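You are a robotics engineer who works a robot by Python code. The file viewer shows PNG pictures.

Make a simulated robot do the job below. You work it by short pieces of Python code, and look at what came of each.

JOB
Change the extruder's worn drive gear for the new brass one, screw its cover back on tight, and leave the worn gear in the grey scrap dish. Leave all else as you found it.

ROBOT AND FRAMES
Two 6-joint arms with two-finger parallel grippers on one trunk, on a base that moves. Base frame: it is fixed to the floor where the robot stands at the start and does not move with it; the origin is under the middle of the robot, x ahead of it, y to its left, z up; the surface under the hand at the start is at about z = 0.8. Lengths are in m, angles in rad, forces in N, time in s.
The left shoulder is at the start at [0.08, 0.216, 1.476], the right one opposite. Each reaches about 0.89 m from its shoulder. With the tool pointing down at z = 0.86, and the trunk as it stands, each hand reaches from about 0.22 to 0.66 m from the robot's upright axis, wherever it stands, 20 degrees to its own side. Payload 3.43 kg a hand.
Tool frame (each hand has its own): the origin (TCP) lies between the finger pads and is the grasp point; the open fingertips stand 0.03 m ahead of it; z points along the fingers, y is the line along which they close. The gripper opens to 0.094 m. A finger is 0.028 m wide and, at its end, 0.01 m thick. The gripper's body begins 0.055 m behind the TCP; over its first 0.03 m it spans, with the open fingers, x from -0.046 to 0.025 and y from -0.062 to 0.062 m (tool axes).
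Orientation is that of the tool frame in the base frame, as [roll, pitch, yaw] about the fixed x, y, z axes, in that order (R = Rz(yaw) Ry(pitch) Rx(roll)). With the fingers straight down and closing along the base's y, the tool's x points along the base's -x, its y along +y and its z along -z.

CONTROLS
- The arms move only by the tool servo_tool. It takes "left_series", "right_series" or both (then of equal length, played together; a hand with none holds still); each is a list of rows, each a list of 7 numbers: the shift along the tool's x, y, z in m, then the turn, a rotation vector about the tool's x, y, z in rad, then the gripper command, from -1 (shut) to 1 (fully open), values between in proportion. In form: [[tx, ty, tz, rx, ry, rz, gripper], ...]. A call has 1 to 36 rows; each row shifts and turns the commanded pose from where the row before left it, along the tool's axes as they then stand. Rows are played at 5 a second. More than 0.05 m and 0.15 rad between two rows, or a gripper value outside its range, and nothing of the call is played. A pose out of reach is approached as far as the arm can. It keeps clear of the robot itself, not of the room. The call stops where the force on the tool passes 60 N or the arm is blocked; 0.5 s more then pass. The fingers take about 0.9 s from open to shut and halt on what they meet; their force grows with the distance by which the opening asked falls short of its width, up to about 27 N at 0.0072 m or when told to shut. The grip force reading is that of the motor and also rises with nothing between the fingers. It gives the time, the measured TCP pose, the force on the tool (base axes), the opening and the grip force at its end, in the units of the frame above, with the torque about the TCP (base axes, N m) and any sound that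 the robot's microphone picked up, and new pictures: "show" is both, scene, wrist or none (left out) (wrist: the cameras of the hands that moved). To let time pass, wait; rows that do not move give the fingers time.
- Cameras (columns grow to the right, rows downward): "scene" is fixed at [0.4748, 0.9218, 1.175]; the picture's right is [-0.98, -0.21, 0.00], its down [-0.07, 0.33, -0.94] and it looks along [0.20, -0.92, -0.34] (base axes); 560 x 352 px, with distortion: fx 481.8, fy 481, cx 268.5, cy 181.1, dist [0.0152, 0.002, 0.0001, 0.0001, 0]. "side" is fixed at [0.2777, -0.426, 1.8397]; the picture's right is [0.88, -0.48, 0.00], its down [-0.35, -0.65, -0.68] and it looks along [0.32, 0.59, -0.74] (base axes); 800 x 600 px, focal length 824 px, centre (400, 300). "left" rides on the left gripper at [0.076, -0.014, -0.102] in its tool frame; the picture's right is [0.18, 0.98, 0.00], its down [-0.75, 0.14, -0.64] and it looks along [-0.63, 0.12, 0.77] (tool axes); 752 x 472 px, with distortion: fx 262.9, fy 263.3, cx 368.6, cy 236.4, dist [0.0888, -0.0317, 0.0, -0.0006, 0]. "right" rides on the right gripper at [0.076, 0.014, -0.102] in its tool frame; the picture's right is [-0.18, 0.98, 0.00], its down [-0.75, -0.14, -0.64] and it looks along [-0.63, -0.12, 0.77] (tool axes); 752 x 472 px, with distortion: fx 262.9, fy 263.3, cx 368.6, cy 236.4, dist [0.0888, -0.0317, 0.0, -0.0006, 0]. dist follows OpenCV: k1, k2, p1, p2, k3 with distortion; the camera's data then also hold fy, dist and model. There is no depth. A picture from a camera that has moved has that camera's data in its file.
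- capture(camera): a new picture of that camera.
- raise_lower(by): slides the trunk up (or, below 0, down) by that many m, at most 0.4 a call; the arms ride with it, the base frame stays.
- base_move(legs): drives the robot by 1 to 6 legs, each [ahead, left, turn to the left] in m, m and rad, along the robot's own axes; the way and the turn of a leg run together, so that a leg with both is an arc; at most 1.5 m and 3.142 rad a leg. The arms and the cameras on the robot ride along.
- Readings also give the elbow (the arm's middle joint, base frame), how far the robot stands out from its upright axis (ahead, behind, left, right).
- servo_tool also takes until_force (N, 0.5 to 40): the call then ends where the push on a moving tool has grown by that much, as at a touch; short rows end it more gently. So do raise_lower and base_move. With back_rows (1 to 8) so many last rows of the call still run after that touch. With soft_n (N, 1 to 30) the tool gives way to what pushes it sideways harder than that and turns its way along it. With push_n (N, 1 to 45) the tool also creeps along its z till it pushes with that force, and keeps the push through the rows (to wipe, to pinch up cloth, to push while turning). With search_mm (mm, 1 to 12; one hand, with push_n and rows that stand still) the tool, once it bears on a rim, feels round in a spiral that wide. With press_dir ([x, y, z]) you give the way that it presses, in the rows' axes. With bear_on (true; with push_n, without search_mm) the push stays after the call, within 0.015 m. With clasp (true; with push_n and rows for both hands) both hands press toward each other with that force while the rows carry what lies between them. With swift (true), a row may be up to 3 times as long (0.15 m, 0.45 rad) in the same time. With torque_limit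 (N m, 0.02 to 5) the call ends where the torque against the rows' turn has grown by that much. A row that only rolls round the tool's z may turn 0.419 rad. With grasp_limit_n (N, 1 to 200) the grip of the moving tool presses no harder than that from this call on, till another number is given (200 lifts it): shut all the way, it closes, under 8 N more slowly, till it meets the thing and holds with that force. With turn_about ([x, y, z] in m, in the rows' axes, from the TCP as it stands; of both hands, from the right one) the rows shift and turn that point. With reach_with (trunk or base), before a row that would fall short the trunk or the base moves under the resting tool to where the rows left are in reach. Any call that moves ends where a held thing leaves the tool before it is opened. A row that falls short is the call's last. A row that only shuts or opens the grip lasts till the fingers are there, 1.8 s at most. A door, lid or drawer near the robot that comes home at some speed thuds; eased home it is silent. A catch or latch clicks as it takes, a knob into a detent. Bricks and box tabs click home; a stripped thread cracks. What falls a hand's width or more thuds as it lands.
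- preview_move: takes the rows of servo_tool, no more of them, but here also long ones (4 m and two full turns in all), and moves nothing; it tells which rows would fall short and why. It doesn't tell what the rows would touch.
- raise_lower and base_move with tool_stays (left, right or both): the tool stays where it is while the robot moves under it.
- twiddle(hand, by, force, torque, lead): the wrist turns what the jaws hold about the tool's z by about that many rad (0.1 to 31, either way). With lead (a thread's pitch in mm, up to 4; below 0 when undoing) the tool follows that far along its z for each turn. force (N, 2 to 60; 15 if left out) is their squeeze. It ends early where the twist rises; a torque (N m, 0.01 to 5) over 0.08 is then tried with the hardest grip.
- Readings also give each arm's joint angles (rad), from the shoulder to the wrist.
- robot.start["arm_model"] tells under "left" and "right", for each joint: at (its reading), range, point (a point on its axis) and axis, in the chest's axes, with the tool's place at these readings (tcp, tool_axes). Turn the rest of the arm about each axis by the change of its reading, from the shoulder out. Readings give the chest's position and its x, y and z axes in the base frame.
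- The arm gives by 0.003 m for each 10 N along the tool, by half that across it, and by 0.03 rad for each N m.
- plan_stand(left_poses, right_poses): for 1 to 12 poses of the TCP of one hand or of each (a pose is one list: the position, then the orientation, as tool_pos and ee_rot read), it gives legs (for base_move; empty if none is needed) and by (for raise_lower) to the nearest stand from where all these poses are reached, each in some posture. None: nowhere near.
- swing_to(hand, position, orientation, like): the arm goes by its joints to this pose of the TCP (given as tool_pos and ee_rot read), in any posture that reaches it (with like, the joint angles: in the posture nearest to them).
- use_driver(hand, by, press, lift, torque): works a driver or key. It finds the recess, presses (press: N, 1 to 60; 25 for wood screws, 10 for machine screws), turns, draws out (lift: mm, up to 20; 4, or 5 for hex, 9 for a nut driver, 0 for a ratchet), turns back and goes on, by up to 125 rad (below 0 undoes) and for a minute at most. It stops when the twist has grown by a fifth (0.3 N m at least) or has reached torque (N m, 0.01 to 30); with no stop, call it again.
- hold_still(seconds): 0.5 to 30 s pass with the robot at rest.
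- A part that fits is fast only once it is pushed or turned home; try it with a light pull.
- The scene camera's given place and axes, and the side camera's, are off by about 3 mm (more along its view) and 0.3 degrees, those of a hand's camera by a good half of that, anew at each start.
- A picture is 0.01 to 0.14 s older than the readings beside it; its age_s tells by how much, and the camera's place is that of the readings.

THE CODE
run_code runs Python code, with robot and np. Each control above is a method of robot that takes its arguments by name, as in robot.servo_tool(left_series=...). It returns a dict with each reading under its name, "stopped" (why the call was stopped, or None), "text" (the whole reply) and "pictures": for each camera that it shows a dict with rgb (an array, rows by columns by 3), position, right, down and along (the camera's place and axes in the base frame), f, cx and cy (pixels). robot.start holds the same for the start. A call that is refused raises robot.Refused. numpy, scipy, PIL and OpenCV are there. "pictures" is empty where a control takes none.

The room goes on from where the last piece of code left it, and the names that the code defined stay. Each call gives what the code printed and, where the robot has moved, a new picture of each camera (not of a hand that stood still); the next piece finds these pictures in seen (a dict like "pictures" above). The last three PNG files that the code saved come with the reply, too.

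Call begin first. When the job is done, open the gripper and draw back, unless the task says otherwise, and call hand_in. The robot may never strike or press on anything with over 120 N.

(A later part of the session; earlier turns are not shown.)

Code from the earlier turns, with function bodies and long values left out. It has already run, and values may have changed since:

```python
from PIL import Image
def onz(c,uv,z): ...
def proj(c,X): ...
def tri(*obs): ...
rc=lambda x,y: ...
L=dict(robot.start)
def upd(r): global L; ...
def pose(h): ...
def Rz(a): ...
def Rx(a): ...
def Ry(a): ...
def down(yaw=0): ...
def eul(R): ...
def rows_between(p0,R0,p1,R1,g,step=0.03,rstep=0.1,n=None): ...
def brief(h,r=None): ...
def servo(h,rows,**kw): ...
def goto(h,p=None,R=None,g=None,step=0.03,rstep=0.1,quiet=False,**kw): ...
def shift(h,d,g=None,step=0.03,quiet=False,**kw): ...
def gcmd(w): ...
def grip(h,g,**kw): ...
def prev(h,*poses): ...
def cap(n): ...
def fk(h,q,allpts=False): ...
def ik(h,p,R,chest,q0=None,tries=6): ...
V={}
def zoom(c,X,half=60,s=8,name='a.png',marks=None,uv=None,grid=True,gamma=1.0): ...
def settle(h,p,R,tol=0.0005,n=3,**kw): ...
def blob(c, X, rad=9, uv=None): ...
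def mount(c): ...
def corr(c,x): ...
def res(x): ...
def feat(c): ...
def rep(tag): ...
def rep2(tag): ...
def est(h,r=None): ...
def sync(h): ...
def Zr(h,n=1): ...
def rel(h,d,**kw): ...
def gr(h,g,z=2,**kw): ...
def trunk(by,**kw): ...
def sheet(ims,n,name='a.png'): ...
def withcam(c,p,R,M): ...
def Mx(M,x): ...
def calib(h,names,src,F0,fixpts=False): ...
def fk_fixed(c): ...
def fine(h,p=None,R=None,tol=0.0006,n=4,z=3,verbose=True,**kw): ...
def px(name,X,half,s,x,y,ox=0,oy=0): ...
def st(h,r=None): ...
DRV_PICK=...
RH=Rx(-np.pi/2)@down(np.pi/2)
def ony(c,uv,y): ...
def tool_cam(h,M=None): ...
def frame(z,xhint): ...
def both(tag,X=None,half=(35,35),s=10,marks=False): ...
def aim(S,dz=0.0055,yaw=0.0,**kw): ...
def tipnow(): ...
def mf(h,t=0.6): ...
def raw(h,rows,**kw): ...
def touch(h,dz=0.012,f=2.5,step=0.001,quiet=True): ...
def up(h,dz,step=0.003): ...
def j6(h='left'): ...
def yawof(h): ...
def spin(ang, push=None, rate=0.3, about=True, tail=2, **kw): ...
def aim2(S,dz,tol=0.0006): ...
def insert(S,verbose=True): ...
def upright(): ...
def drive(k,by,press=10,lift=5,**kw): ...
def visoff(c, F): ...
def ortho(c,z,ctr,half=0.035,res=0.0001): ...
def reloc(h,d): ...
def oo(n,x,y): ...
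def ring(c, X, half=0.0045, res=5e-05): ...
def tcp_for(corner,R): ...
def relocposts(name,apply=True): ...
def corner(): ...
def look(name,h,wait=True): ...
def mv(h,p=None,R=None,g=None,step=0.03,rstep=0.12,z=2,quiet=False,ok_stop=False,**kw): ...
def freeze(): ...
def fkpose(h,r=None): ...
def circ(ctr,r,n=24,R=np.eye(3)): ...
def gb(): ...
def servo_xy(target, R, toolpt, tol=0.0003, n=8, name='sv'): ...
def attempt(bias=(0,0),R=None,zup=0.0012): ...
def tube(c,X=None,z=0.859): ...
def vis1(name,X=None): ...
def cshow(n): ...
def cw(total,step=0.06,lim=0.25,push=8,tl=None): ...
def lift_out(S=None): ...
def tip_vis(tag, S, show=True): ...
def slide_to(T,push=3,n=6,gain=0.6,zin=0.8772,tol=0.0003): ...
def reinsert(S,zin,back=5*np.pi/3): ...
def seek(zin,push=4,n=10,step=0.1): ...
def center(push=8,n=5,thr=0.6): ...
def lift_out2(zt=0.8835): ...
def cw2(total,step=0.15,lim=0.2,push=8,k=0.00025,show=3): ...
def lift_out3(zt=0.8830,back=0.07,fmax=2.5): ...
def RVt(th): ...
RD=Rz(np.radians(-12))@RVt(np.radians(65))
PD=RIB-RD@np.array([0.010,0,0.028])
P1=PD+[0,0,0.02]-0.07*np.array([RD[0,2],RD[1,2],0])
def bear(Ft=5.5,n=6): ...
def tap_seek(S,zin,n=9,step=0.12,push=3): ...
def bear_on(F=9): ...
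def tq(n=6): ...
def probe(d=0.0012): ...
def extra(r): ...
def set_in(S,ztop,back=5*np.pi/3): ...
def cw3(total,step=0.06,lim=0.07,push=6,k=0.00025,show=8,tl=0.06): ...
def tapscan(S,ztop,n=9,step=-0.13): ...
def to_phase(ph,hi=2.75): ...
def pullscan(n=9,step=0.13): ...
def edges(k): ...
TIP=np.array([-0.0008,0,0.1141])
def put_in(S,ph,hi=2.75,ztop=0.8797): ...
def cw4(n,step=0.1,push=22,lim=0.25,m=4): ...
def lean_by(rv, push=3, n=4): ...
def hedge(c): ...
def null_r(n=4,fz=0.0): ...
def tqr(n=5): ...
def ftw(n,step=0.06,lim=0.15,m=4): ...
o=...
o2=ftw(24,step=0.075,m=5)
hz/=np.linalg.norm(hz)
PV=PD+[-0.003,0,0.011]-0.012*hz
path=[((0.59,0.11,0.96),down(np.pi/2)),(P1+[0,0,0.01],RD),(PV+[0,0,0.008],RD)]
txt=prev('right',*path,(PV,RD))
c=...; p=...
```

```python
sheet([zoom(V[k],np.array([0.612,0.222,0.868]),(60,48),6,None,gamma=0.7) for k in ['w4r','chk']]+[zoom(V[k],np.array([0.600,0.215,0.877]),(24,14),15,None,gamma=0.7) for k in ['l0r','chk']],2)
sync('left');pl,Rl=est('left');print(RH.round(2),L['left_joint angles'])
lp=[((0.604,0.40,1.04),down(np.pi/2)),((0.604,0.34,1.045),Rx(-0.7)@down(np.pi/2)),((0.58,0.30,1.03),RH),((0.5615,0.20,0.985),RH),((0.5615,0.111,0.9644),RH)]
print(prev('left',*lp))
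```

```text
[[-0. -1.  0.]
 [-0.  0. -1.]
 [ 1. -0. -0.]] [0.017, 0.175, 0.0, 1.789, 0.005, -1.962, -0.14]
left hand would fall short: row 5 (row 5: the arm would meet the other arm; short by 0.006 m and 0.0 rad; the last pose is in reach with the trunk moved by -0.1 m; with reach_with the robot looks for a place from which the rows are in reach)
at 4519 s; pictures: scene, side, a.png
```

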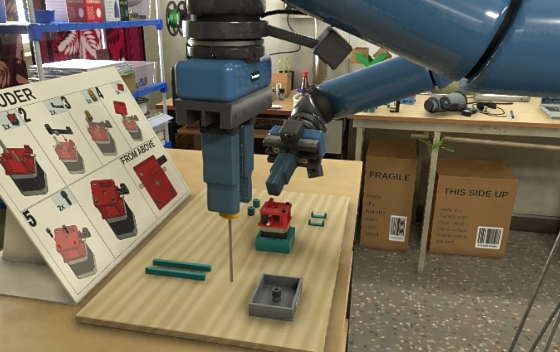

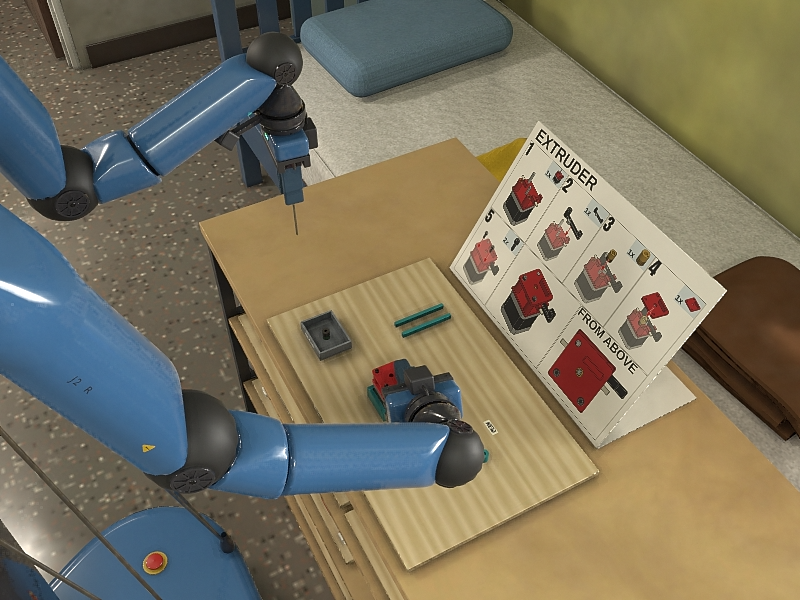

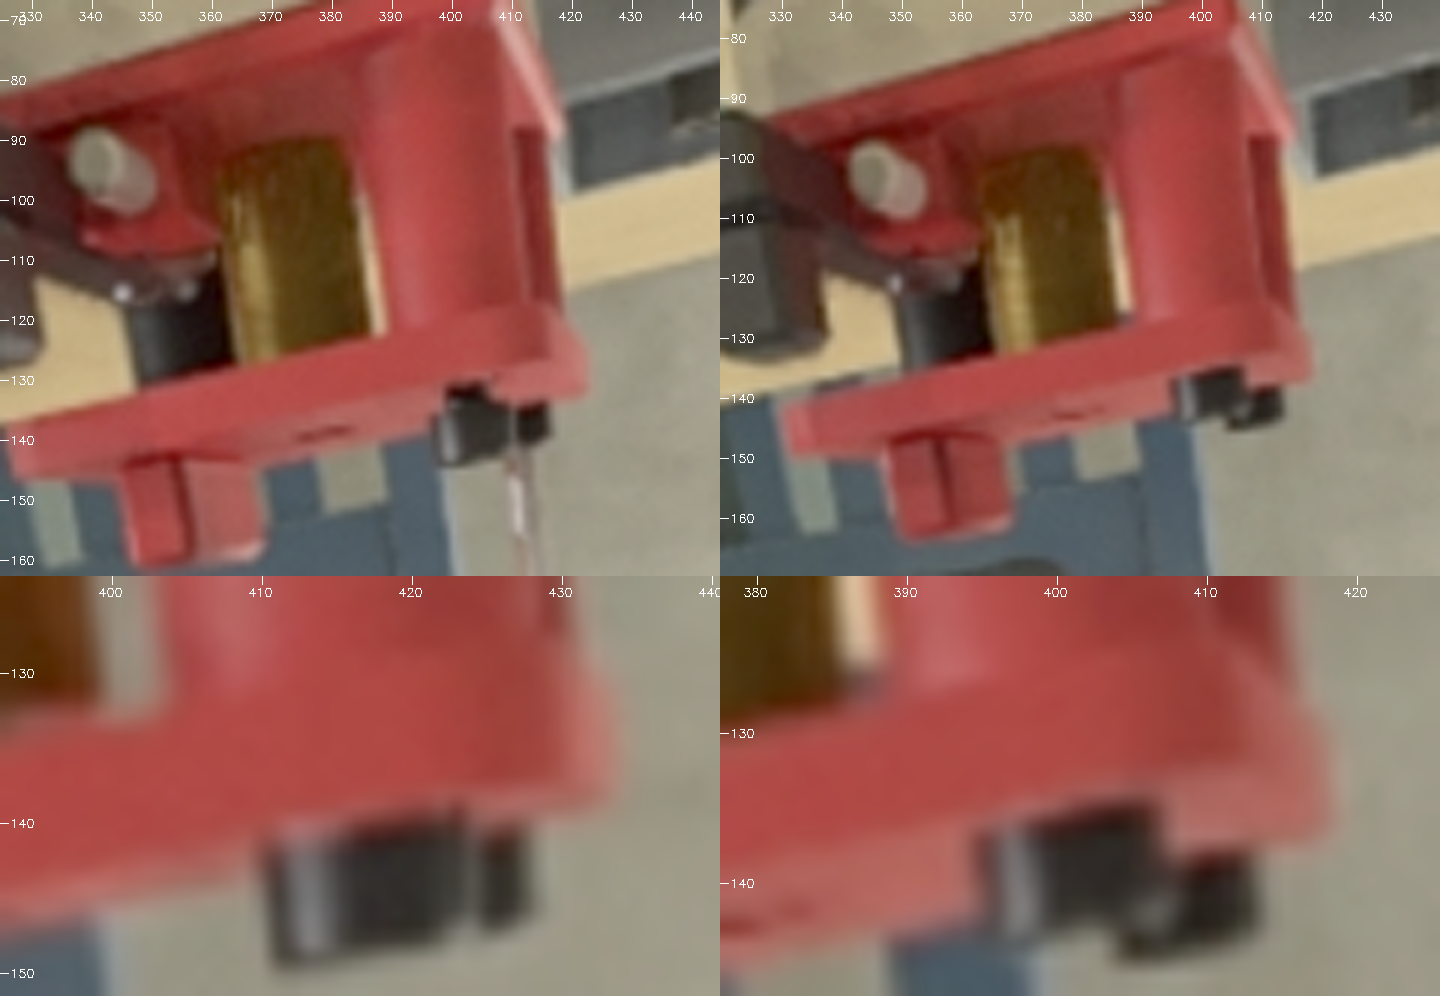

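```python
sync('right')
for p,R in [(P1+[0,0,0.02],RD),((0.58,0.06,1.0),down(np.pi/2)),((0.561,0.03,1.05),down(np.pi/2))]: mv('right',p,R,step=0.02,rstep=0.1,quiet=True)
gr('right',gcmd(0.04))
sync('left')
lp=[((0.604,0.40,1.04),down(np.pi/2)),((0.604,0.34,1.045),Rx(-0.7)@down(np.pi/2)),((0.58,0.30,1.03),RH),((0.5615,0.20,0.99),RH),((0.5615,0.111,0.985),RH)]
txt=prev('left',*lp);print(txt)
if 'fall short' not in txt:
    for p,R in lp: mv('left',p,R,step=0.02,rstep=0.1,quiet=True)
    fine('left');fine('right')
    c=look('ho0','right');p,R=est('left')
    zoom(c,p+R@[0,0,0.06],(90,70),6,'a.png',marks=[p+R@[-0.001,0,0.044],p+R@TIP,p+R@[0,0,0.0325]])
```

```text
Traceback (most recent call last):
  File "code178", line 3, in <module>
    for p,R in [(P1+[0,0,0.02],RD),((0.58,0.06,1.0),down(np.pi/2)),((0.561,0.03,1.05),down(np.pi/2))]: mv('right',p,R,step=0.02,rstep=0.1,quiet=True)
                                                                                                       ~~^^^^^^^^^^^^^^^^^^^^^^^^^^^^^^^^^^^^^^^^^^^^
  File "code75", line 18, in mv
    if not r['stopped'] and not kw and np.linalg.norm(est(h)[0]-p)>0.006: raise RuntimeError('fell short')
                                                                          ^^^^^^^^^^^^^^^^^^^^^^^^^^^^^^^^
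RuntimeError: fell short
at 4526 s; pictures: scene, right, side
```

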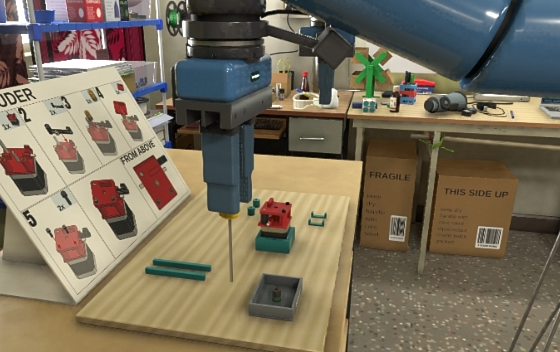

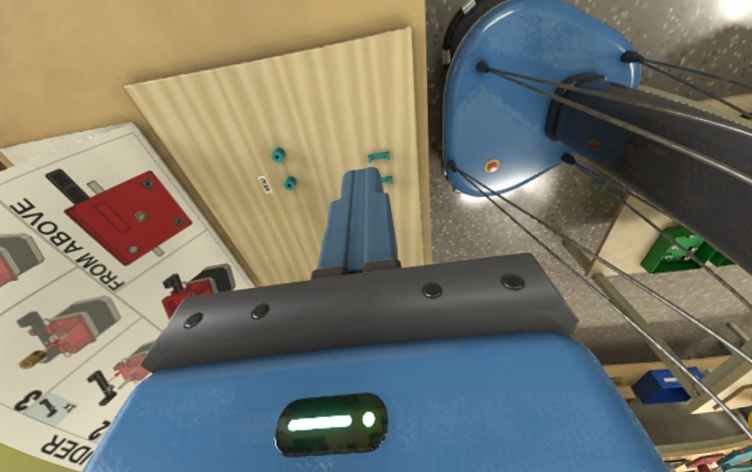

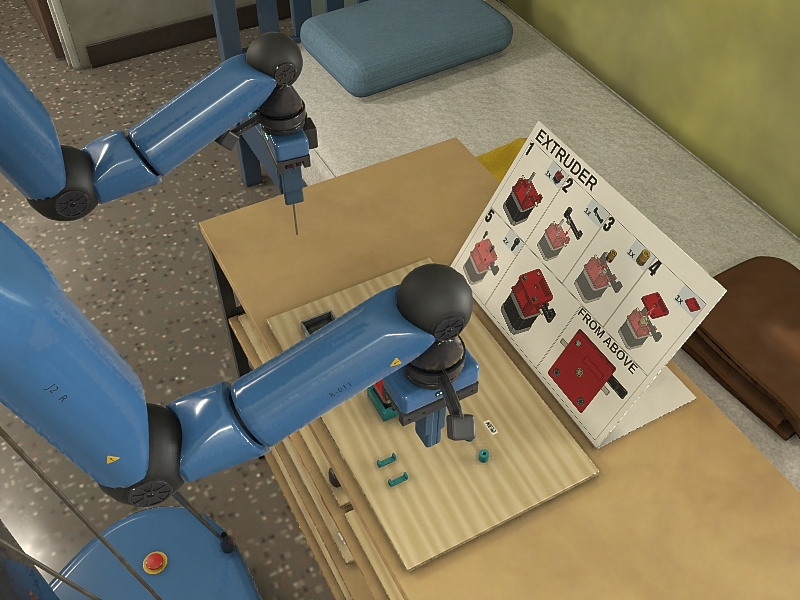

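```python
print(extra(L),est('right')[0],L['right_joint angles'],L['trunk travel left (down, up)'])
sync('right');sync('left')
XH=0.59
rp=[((XH,0.04,1.02),down(np.pi/2))]
txt=prev('right',*rp,((XH,0.045,0.985),down(np.pi/2)),((XH,0.06,0.985),down(np.pi/2)));print(txt)
if 'fall short' not in txt:
    mv('right',*rp[0],quiet=True);gr('right',gcmd(0.04))
    lp=[((0.604,0.40,1.04),down(np.pi/2)),((0.604,0.34,1.045),Rx(-0.7)@down(np.pi/2)),((XH,0.30,1.03),RH),((XH,0.20,0.975),RH),((XH,0.111,0.965),RH)]
    txt=prev('left',*lp);print(txt)
    if 'fall short' not in txt:
        for p,R in lp: mv('left',p,R,step=0.02,rstep=0.1,quiet=True)
        fine('left');fine('right')
        c=look('ho0','right');p,R=est('left')
        zoom(c,p+R@[0,0,0.06],(90,70),6,'a.png',marks=[p+R@[-0.001,0,0.044],p+R@TIP,p+R@[0,0,0.0325]])
```

```text
[] [0.5637 0.0323 1.0423] [0.136, 0.099, 0.0, 1.915, 0.002, -2.014, -1.71] [-0.833, 0.007]
every row is in reach
right t 4529.0 p [0.5908 0.0426 1.0199] cmd-p [-0.8 -2.6  0.1] rot [-3.139 -0.003 -1.572] F [-0.3, -0.7, 0.6] T [0.02, 0.0, -0.01] open 0.04 gf 0.0 stop None
   > right_mean force: [0.02, 0.05, 0.0]
left hand would fall short: row 5 (row 5: the arm is stretched; short by 0.031 m and 0.0 rad; the last pose is in reach with the trunk moved by -0.1 m; with reach_with the robot looks for a place from which the rows are in reach)
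at 4529 s; pictures: scene, right, side
```

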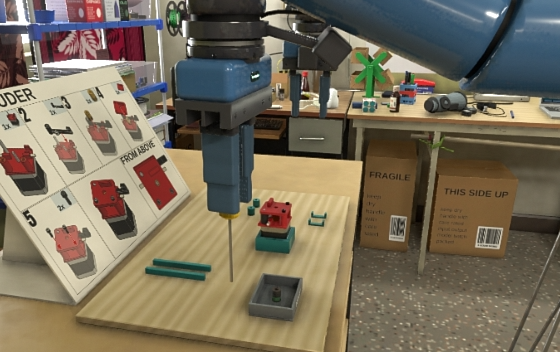

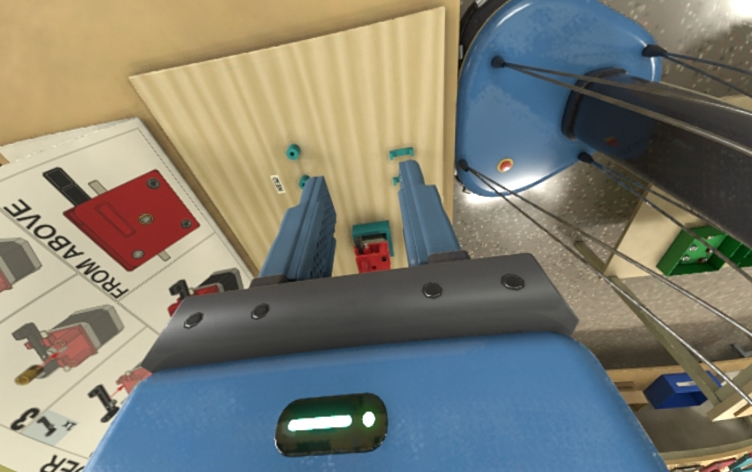

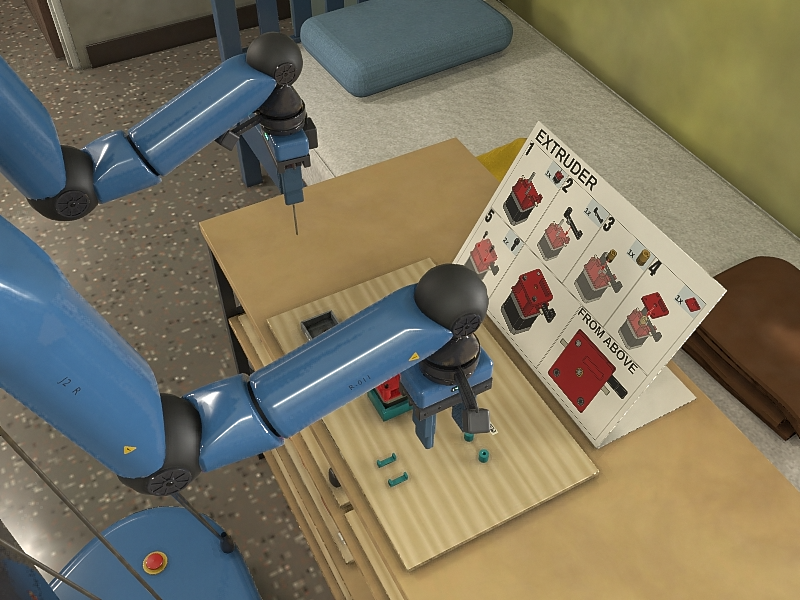

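```python
XH=0.565;YH=0.211;ZH=0.968
sync('right');sync('left')
rp=[((XH,YH-0.075,1.02),down(np.pi/2))]
txt=prev('right',*rp,((XH,YH-0.066,ZH+0.02),down(np.pi/2)),((XH,YH-0.051,ZH+0.02),down(np.pi/2)));print(txt)
lp=[((0.604,0.45,1.04),down(np.pi/2)),((0.604,0.42,1.045),Rx(-0.7)@down(np.pi/2)),((0.58,0.40,1.02),RH),((XH,0.33,ZH),RH),((XH,YH,ZH),RH)]
if 'fall short' not in txt:
    mv('right',*rp[0],quiet=True)
    txt=prev('left',*lp);print(txt)
    if 'fall short' not in txt:
        for p,R in lp: mv('left',p,R,step=0.02,rstep=0.1,quiet=True)
        fine('left');fine('right')
        c=look('ho0','right');p,R=est('left')
        zoom(c,p+R@[0,0,0.06],(90,70),6,'a.png',marks=[p+R@[-0.001,0,0.044],p+R@TIP,p+R@[0,0,0.0325]])
```

```text
every row is in reach
every row is in reach
left t 4547.9 p [0.5653 0.2106 0.968 ] cmd-p [-0.3  0.4  0. ] rot [ 2.478 -1.568 -0.906] F [-0.1, -0.4, -1.3] T [0.01, 0.03, -0.02] open 0.0191 gf 27.1 stop None
right t 4551.5 p [0.565  0.1353 1.0195] cmd-p [-0.   0.7  0.5] rot [-3.139 -0.002 -1.573] F [0.1, -0.3, -0.1] T [0.05, 0.01, -0.01] open 0.04 gf 0.0 stop None
a.png origin 281 124 scale 6
at 4552 s; pictures: scene, right, left, side, a.png
```

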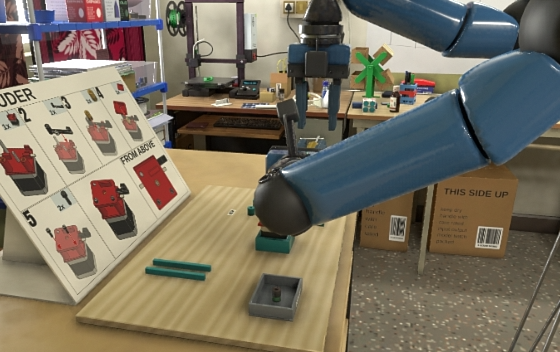

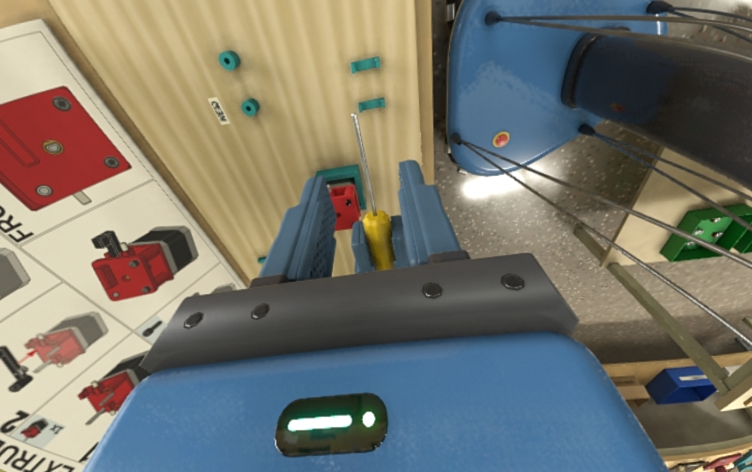

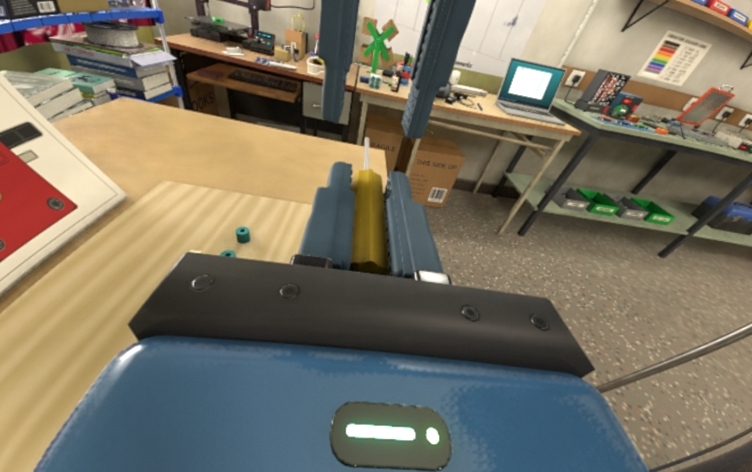

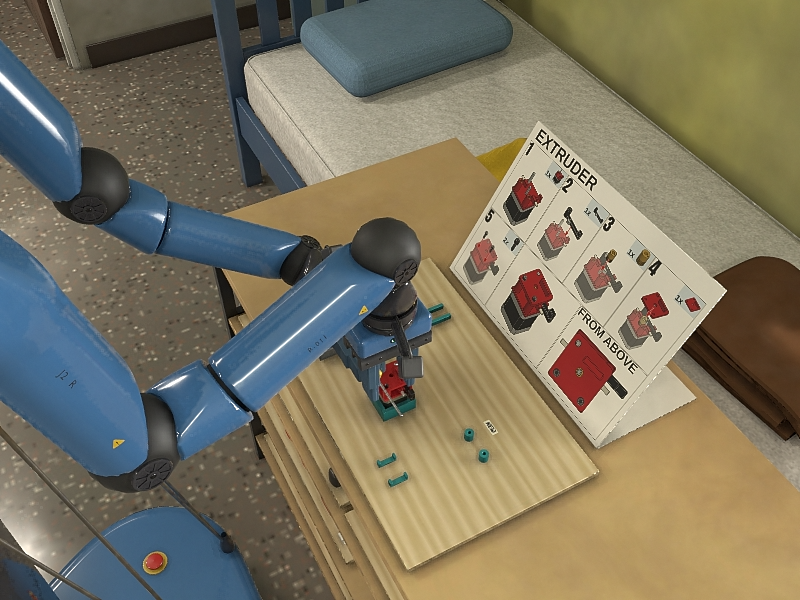

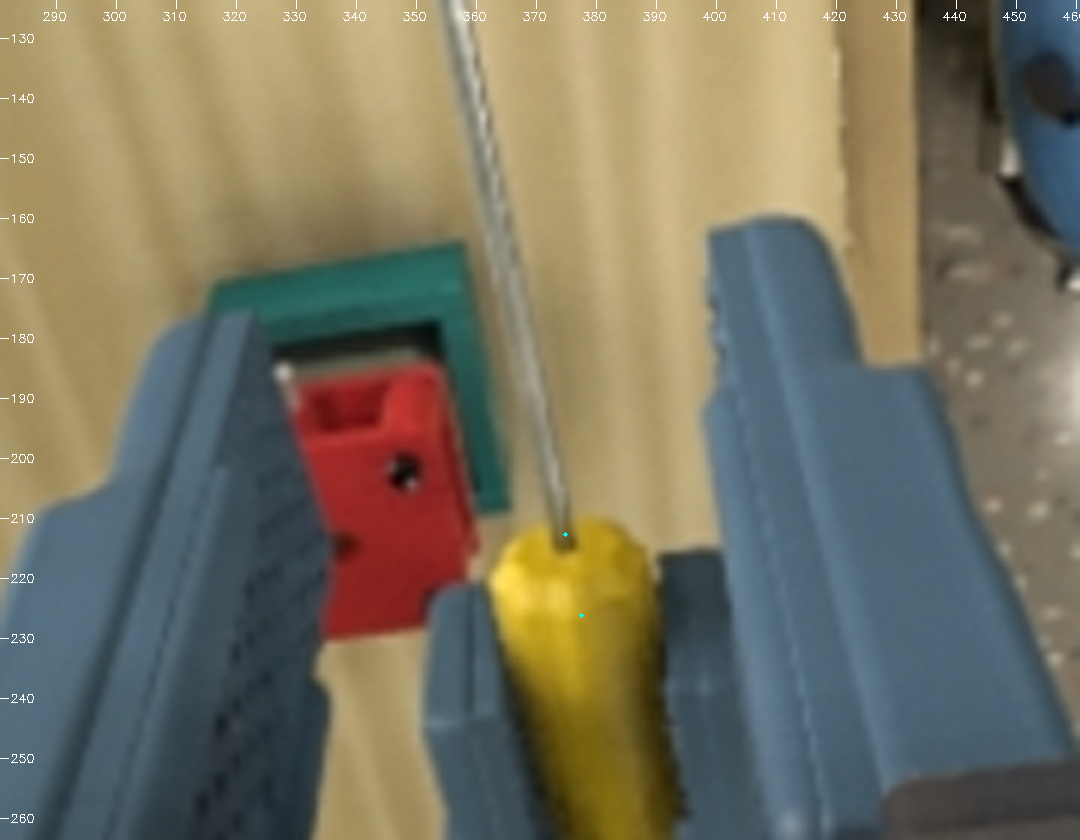

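```python
pl,Rl=est('left');AX=pl+Rl@np.array([-0.001,0,0.044]);print(AX)
mv('right',(AX[0],AX[1]-0.021,1.02),down(np.pi/2),quiet=True)
mv('right',(AX[0],AX[1]-0.021,AX[2]+0.018),down(np.pi/2),step=0.005,until_force=4,quiet=True);fine('right')
gr('right',gcmd(0.010),z=4);print(L['left_wrist_force'])
gr('right',-1,z=5);print(L['left_wrist_force'],L['right_wrist_force'])
if 0.001<L['right_opening']<0.004 and L['right_gripper_force']>15:
    r=servo('left',Zr('left',8),grasp_limit_n=4);print(L['left_opening'],L['left_gripper_force'])
    y0=est('left')[0][1]
    for i in range(10):
        r=servo('left',[[0,0,-0.0015,0,0,0,-1.]]+Zr('left',2));F=mf('left',0.5);dy=est('left')[0][1]-y0
        print('dy %.4f'%dy,F,L['right_wrist_force'],L['left_opening'],L['left_gripper_force'],r['stopped'] or '')
        if dy>0.0115 or abs(F[1])>12 or r['stopped']: break
    for i in range(3):
        F=mf('left',0.5)
        if abs(F[1])<1: break
        servo('left',[[*map(float,est('left')[1].T@np.array([0,F[1],0])*0.0004),0,0,0,-1.]]+Zr('left',2))
    r=servo('left',Zr('left',8),grasp_limit_n=200);print(L['left_opening'],L['left_gripper_force'],L['left_wrist_force']);sync('left')
print(est('left')[0],est('right')[0],hedge(look('ho1l','left')))
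```

```text
[0.5653 0.1666 0.9669]
right t 4556.4 p [0.5654 0.1457 0.9848] cmd-p [-0.1 -0.1  0.1] rot [-3.139 -0.002 -1.572] F [0.1, -0.1, 1.3] T [-0.02, 0.0, 0.02] open 0.04 gf 0.1 stop None
right t 4558.2 p [0.5661 0.1458 0.9849] cmd-p [-0.8 -0.2 -0. ] rot [-3.139 -0.002 -1.572] F [-0.1, 0.6, -0.8] T [0.01, -0.02, -0.02] open 0.01 gf 0.0 stop None
   > right_mean force: [-0.07, 0.13, 0.02]
[-0.3, 0.0, -0.1]
right t 4560.0 p [0.5652 0.1456 0.9848] cmd-p [ 0.1 -0.   0.1] rot [-3.14  -0.002 -1.57 ] F [-2.4, 0.9, -0.1] T [0.05, -0.01, 0.06] open 0.0017 gf 27.2 stop None
   > right_mean force: [-1.45, 0.1, 0.28]
[2.5, 0.8, -0.8] [-2.4, 0.9, -0.1]
0.0195 3.8
dy 0.0003 [ 1.57 -1.48 -0.82] [-0.9, 0.8, -0.2] 0.0195 3.8 
dy 0.0017 [ 1.29 -4.58 -1.05] [-1.9, 4.2, -0.6] 0.0197 3.7 
dy 0.0036 [ 0.34 -4.92 -0.65] [-0.3, 4.9, 0.0] 0.0197 4.1 
dy 0.0039 [ 0.6  -4.94 -0.7 ] [-0.8, 4.6, 0.0] 0.0197 4.9 
dy 0.0064 [-0.42 -5.55 -0.21] [0.7, 4.6, 0.4] 0.0198 4.2 
dy 0.0080 [ 0.56 -5.17 -0.07] [-0.2, 5.2, -0.4] 0.0198 4.6 
dy 0.0086 [ 0.34 -5.14  0.06] [-1.2, 4.5, -1.1] 0.0198 4.7 
dy 0.0102 [ 0.45 -5.24 -0.43] [0.1, 5.5, 0.1] 0.0198 4.0 
dy 0.0109 [ 0.93 -5.11 -0.36] [-0.8, 5.0, -0.2] 0.0198 4.4 
dy 0.0135 [ 0.05 -5.52 -0.01] [0.4, 5.5, 0.5] 0.0199 4.4 
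0.0188 26.0 [-1.3, -0.2, 0.3]
[0.5656 0.2227 0.9681] [0.5655 0.1457 0.9841] 183
at 4579 s; pictures: scene, right, left, side
```

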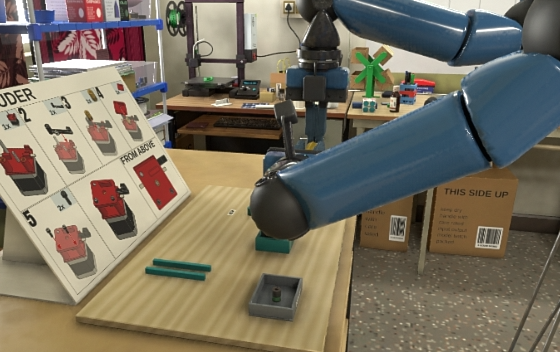

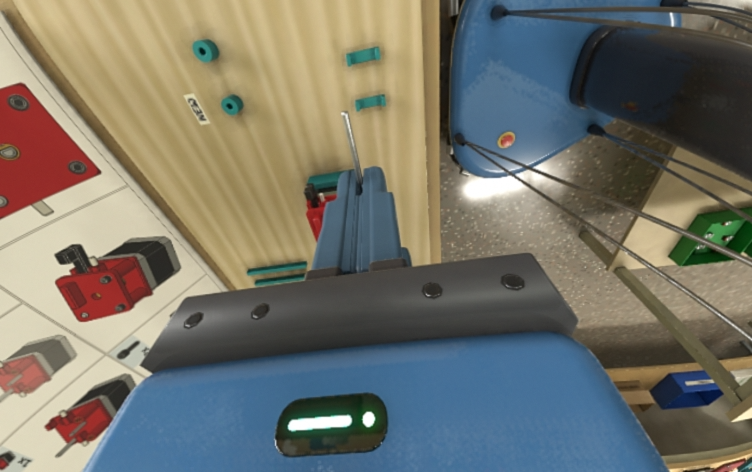

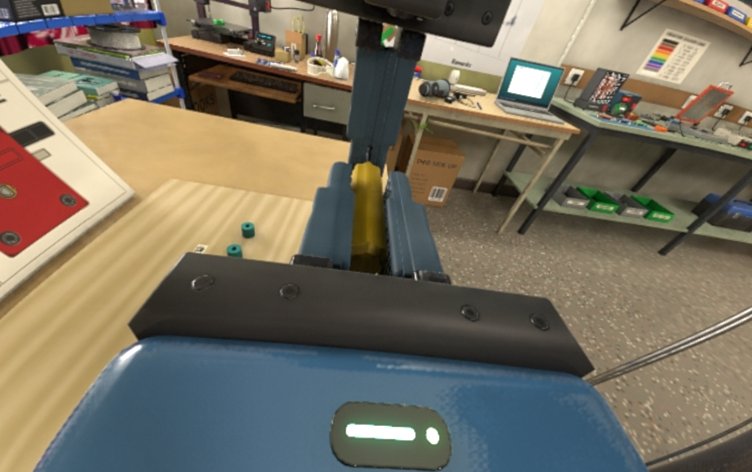

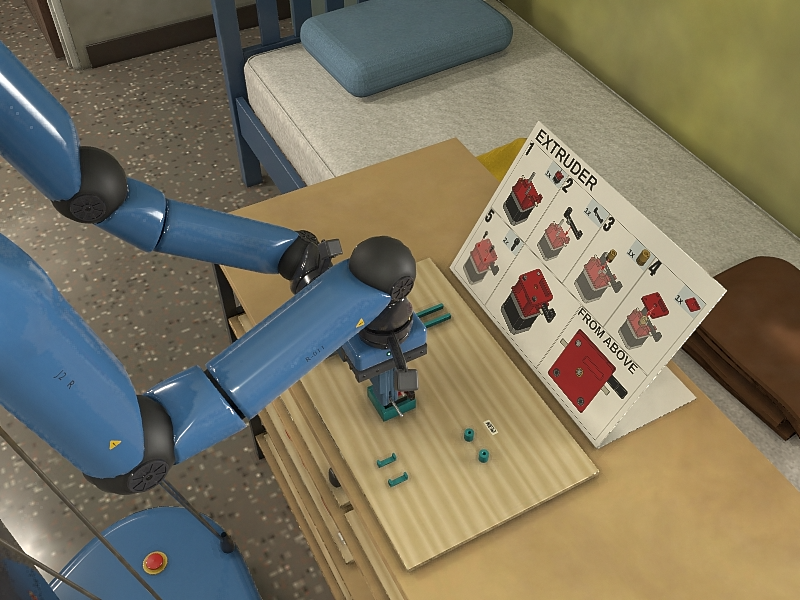

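```python
gr('right',gcmd(0.04),z=5);sync('right')
c=look('ho2','right');pl,Rl=est('left');AX=pl+Rl@np.array([-0.001,0,0.0555]);print(AX)
zoom(c,AX,(70,60),7,'a.png',marks=[AX])
mv('right',(AX[0],AX[1]+0.001,AX[2]+0.0215),down(np.pi/2),step=0.004,until_force=3,quiet=True);fine('right')
print(L['left_wrist_force'])
c=look('ho3','right');zoom(c,AX,(70,60),7,'b.png',marks=[AX])
```

```text
right t 4580.9 p [0.5659 0.1457 0.9849] cmd-p [-0.6 -0.2 -0. ] rot [-3.14  -0.002 -1.572] F [-0.6, 0.2, 0.7] T [0.03, 0.0, 0.0] open 0.0397 gf 0.1 stop None
   > right_mean force: [0.18, 0.04, -0.12]
[0.5661 0.1671 0.9674]
a.png origin 301 174 scale 7
right t 4584.7 p [0.5664 0.168  0.9894] cmd-p [-0.4  0.  -0.5] rot [-3.14  -0.002 -1.572] F [0.5, -0.1, -0.4] T [0.01, 0.0, 0.0] open 0.0397 gf 0.1 stop None
[-0.5, -0.3, -0.3]
b.png origin 295 138 scale 7
at 4585 s; pictures: scene, right, left, side, a.png, b.png
```

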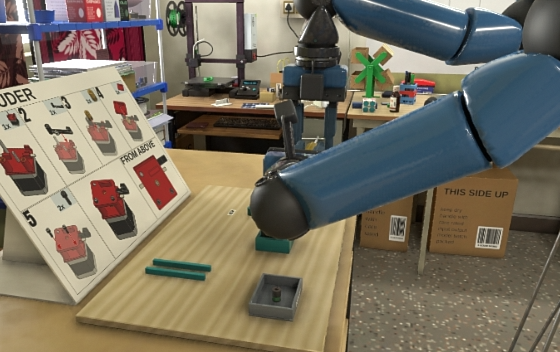

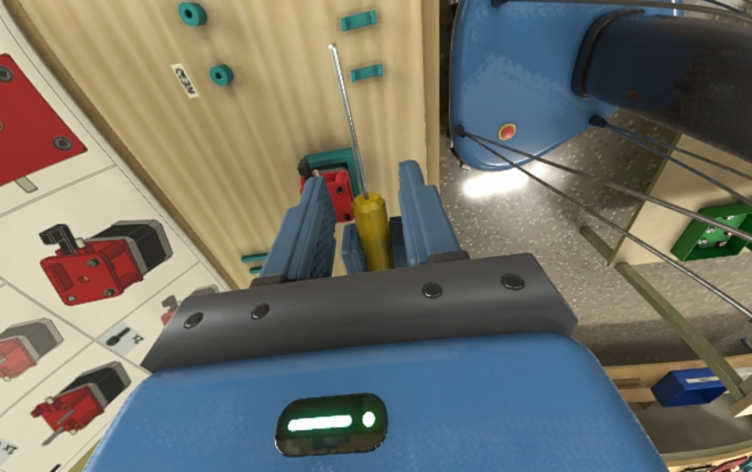

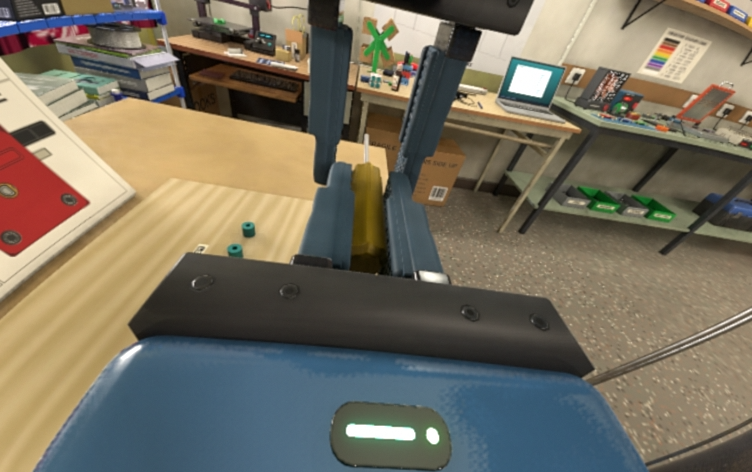

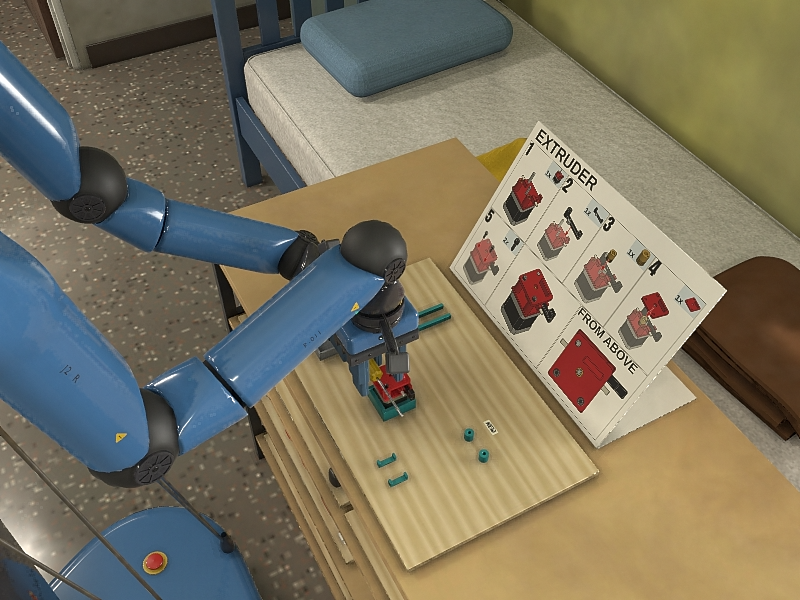

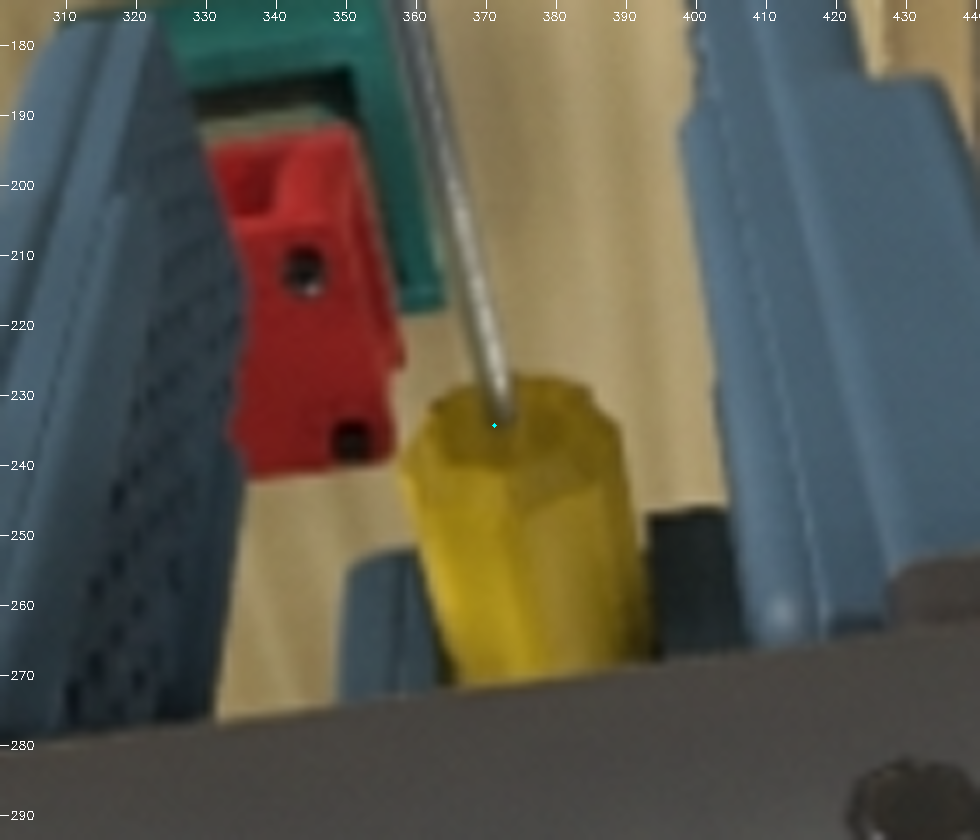

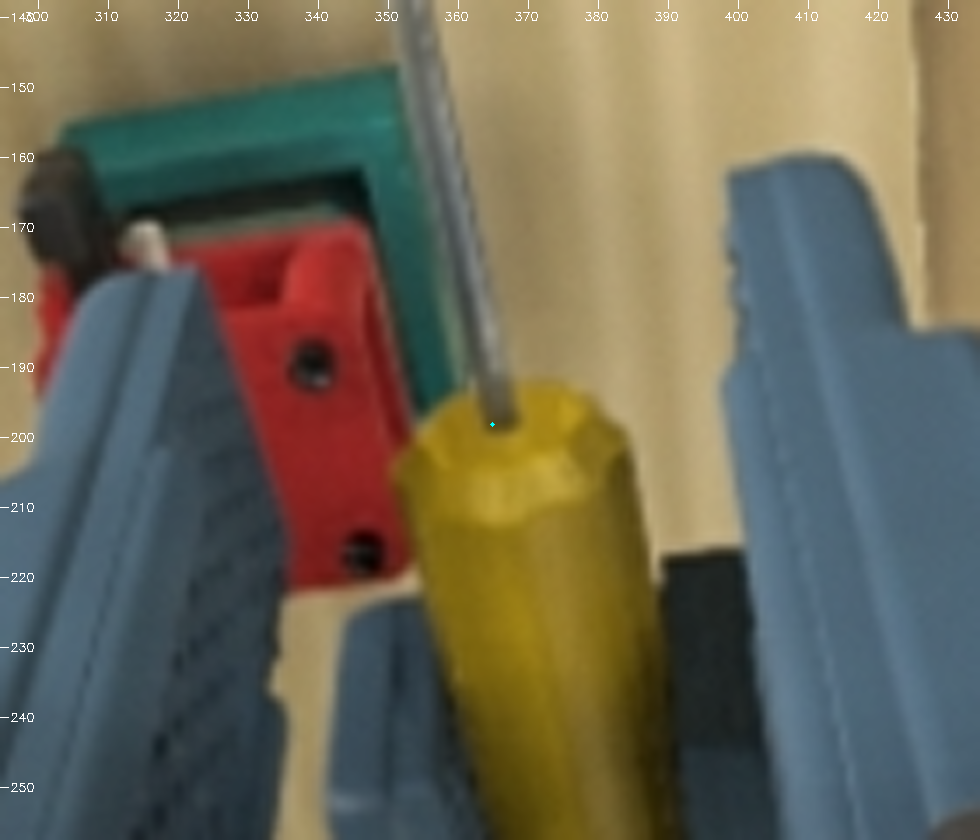

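```python
gr('right',gcmd(0.025),z=4)
gr('right',-1,z=6,grasp_limit_n=200);print(L['left_wrist_force'],L['right_wrist_force'])
if 0.016<L['right_opening']<0.022 and L['right_gripper_force']>22:
    c0=look('ho4','right')
    gr('left',gcmd(0.045),z=6);sync('left')
    c1=look('ho5','right');print(L['right_opening'],L['right_gripper_force'],mf('right'))
    pl,Rl=est('left')
    mv('left',pl+[0,0.05,0],RH,step=0.008,until_force=4,quiet=True);mv('left',(XH,0.34,ZH+0.01),RH,step=0.02)
    c2=look('ho6','right')
    sheet([zoom(c,None,(50,120),3,None,uv=(360,150)) for c in (c0,c1,c2)],3)
    print(L['right_opening'],L['right_gripper_force'],mf('right'),L['right_torque'])
```

```text
right t 4586.8 p [0.5663 0.1681 0.989 ] cmd-p [-0.2  0.  -0.2] rot [ 3.14   0.007 -1.571] F [-0.4, -0.1, -0.4] T [0.01, 0.05, 0.02] open 0.025 gf 0.1 stop None
   > right_mean force: [0.11, 0.14, -0.01]
right t 4588.8 p [0.567  0.1682 0.9892] cmd-p [-0.9 -0.1 -0.3] rot [ 3.14   0.007 -1.571] F [-1.9, 0.0, 0.0] T [0.03, 0.03, 0.06] open 0.0184 gf 27.5 stop None
   > right_mean force: [-1.47, 0.01, 0.19]
[2.0, 0.3, -0.3] [-1.9, 0.0, 0.0]
left t 4591.7 p [0.5654 0.222  0.968 ] cmd-p [0.2 0.7 0.1] rot [ 1.827 -1.568 -0.256] F [0.5, -0.3, 0.7] T [-0.01, 0.03, 0.01] open 0.0449 gf 0.0 stop None
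   > left_mean force: [0.58, 0.13, 0.2]
0.0184 27.0 [-0.01 -0.2   0.26]
left t 4598.0 p [0.5672 0.3415 0.9796] cmd-p [-2.2 -1.5 -1.6] rot [-2.202 -1.567 -2.508] F [0.0, -0.1, 0.5] T [-0.01, 0.0, -0.02] open 0.0449 gf 0.0 stop None
   > left_mean force: [-0.2, 0.13, 0.61]
0.0183 27.2 [ 0.   -0.04  0.09] [-0.01, -0.02, 0.0]
at 4599 s; pictures: scene, right, left, side, a.png
```

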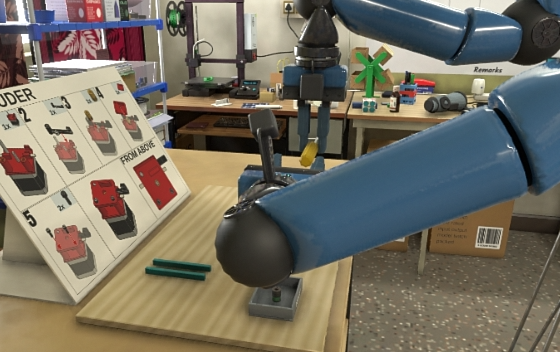

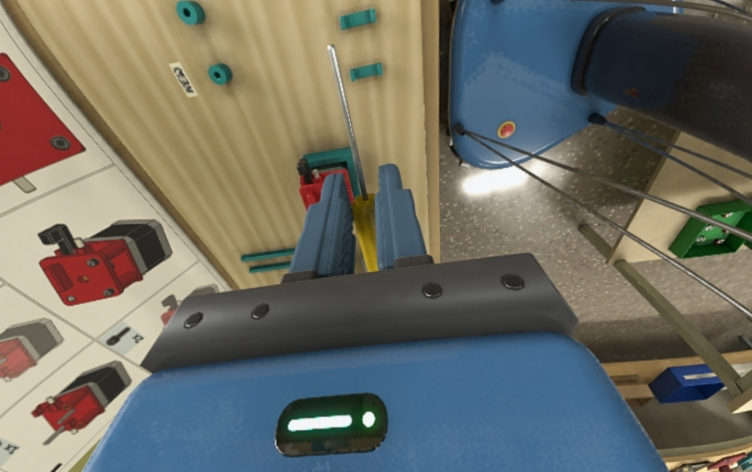

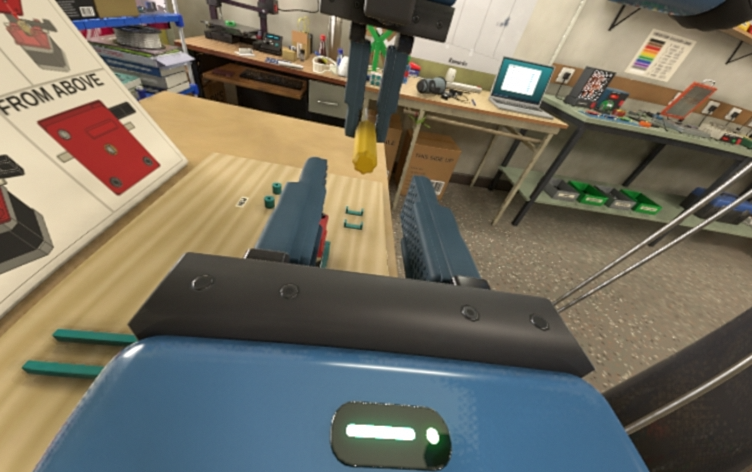

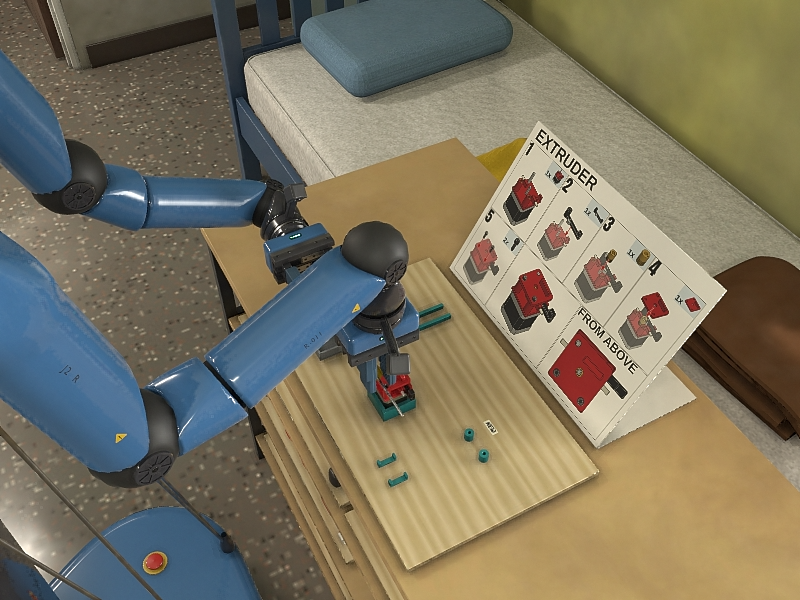

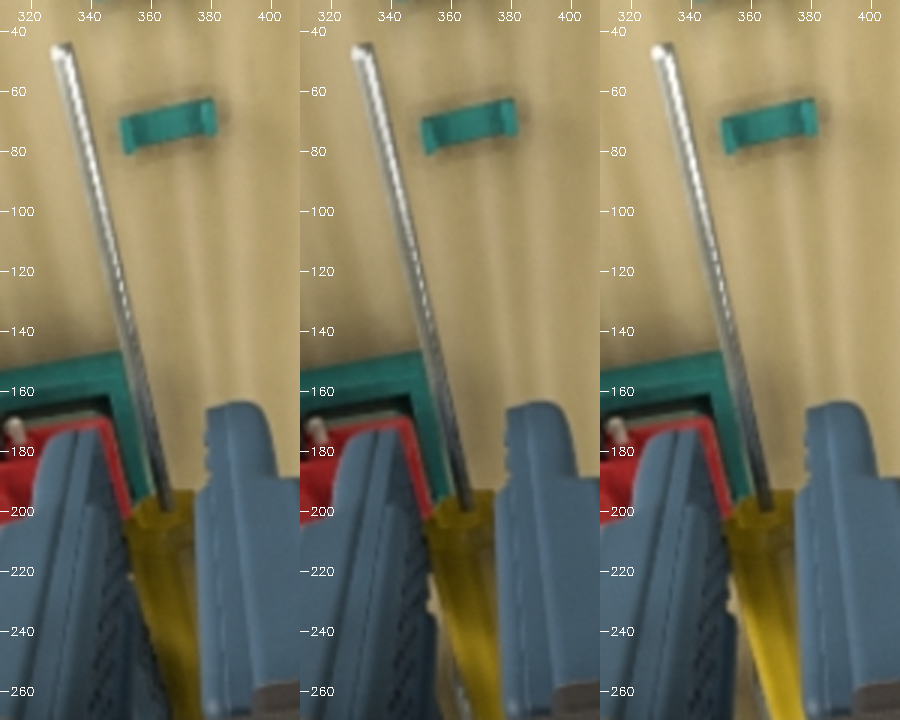

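```python
lp=[((0.58,0.40,1.02),RH),((0.604,0.44,1.045),Rx(-0.7)@down(np.pi/2)),((0.58,0.52,1.02),down(np.pi/2))]
txt=prev('left',*lp);print(txt)
if 'fall short' not in txt:
    for p,R in lp: mv('left',p,R,step=0.025,rstep=0.12,quiet=True)
sync('right')
mv('right',(0.5602,0.0772,0.975),down(np.pi/2),step=0.012,quiet=True)
mv('right',(0.5602,0.0772,0.864),down(np.pi/2),step=0.01,quiet=True);fine('right',tol=0.0004)
c=look('pl0','right');print(L['right_opening'])
ks=[k for k in ['d1','d2','d3','d4','d5','d6'] if k in V]
for k in ks: print(k,np.array(V[k]['position']))
sheet([zoom(c,None,(50,60),7,None,uv=(368,205))]+[zoom(V['d2'],None,(50,60),7,None,uv=(368,205))],2)
```

```text
every row is in reach
right t 4614.3 p [0.5604 0.0773 0.8639] cmd-p [-0.2 -0.1  0.1] rot [-3.14  -0.002 -1.573] F [-0.3, -0.1, -0.1] T [-0.04, -0.03, 0.0] open 0.0183 gf 26.9 stop None
0.0183
d1 [0.5258 0.1071 0.9838]
d2 [0.5287 0.2257 0.9759]
d3 [0.5462 0.0084 0.9774]
d4 [0.5459 0.002  0.9483]
d5 [0.5461 0.0015 0.9486]
d6 [ 0.5451 -0.0002  0.9629]
at 4615 s; pictures: scene, right, left, side, a.png
```

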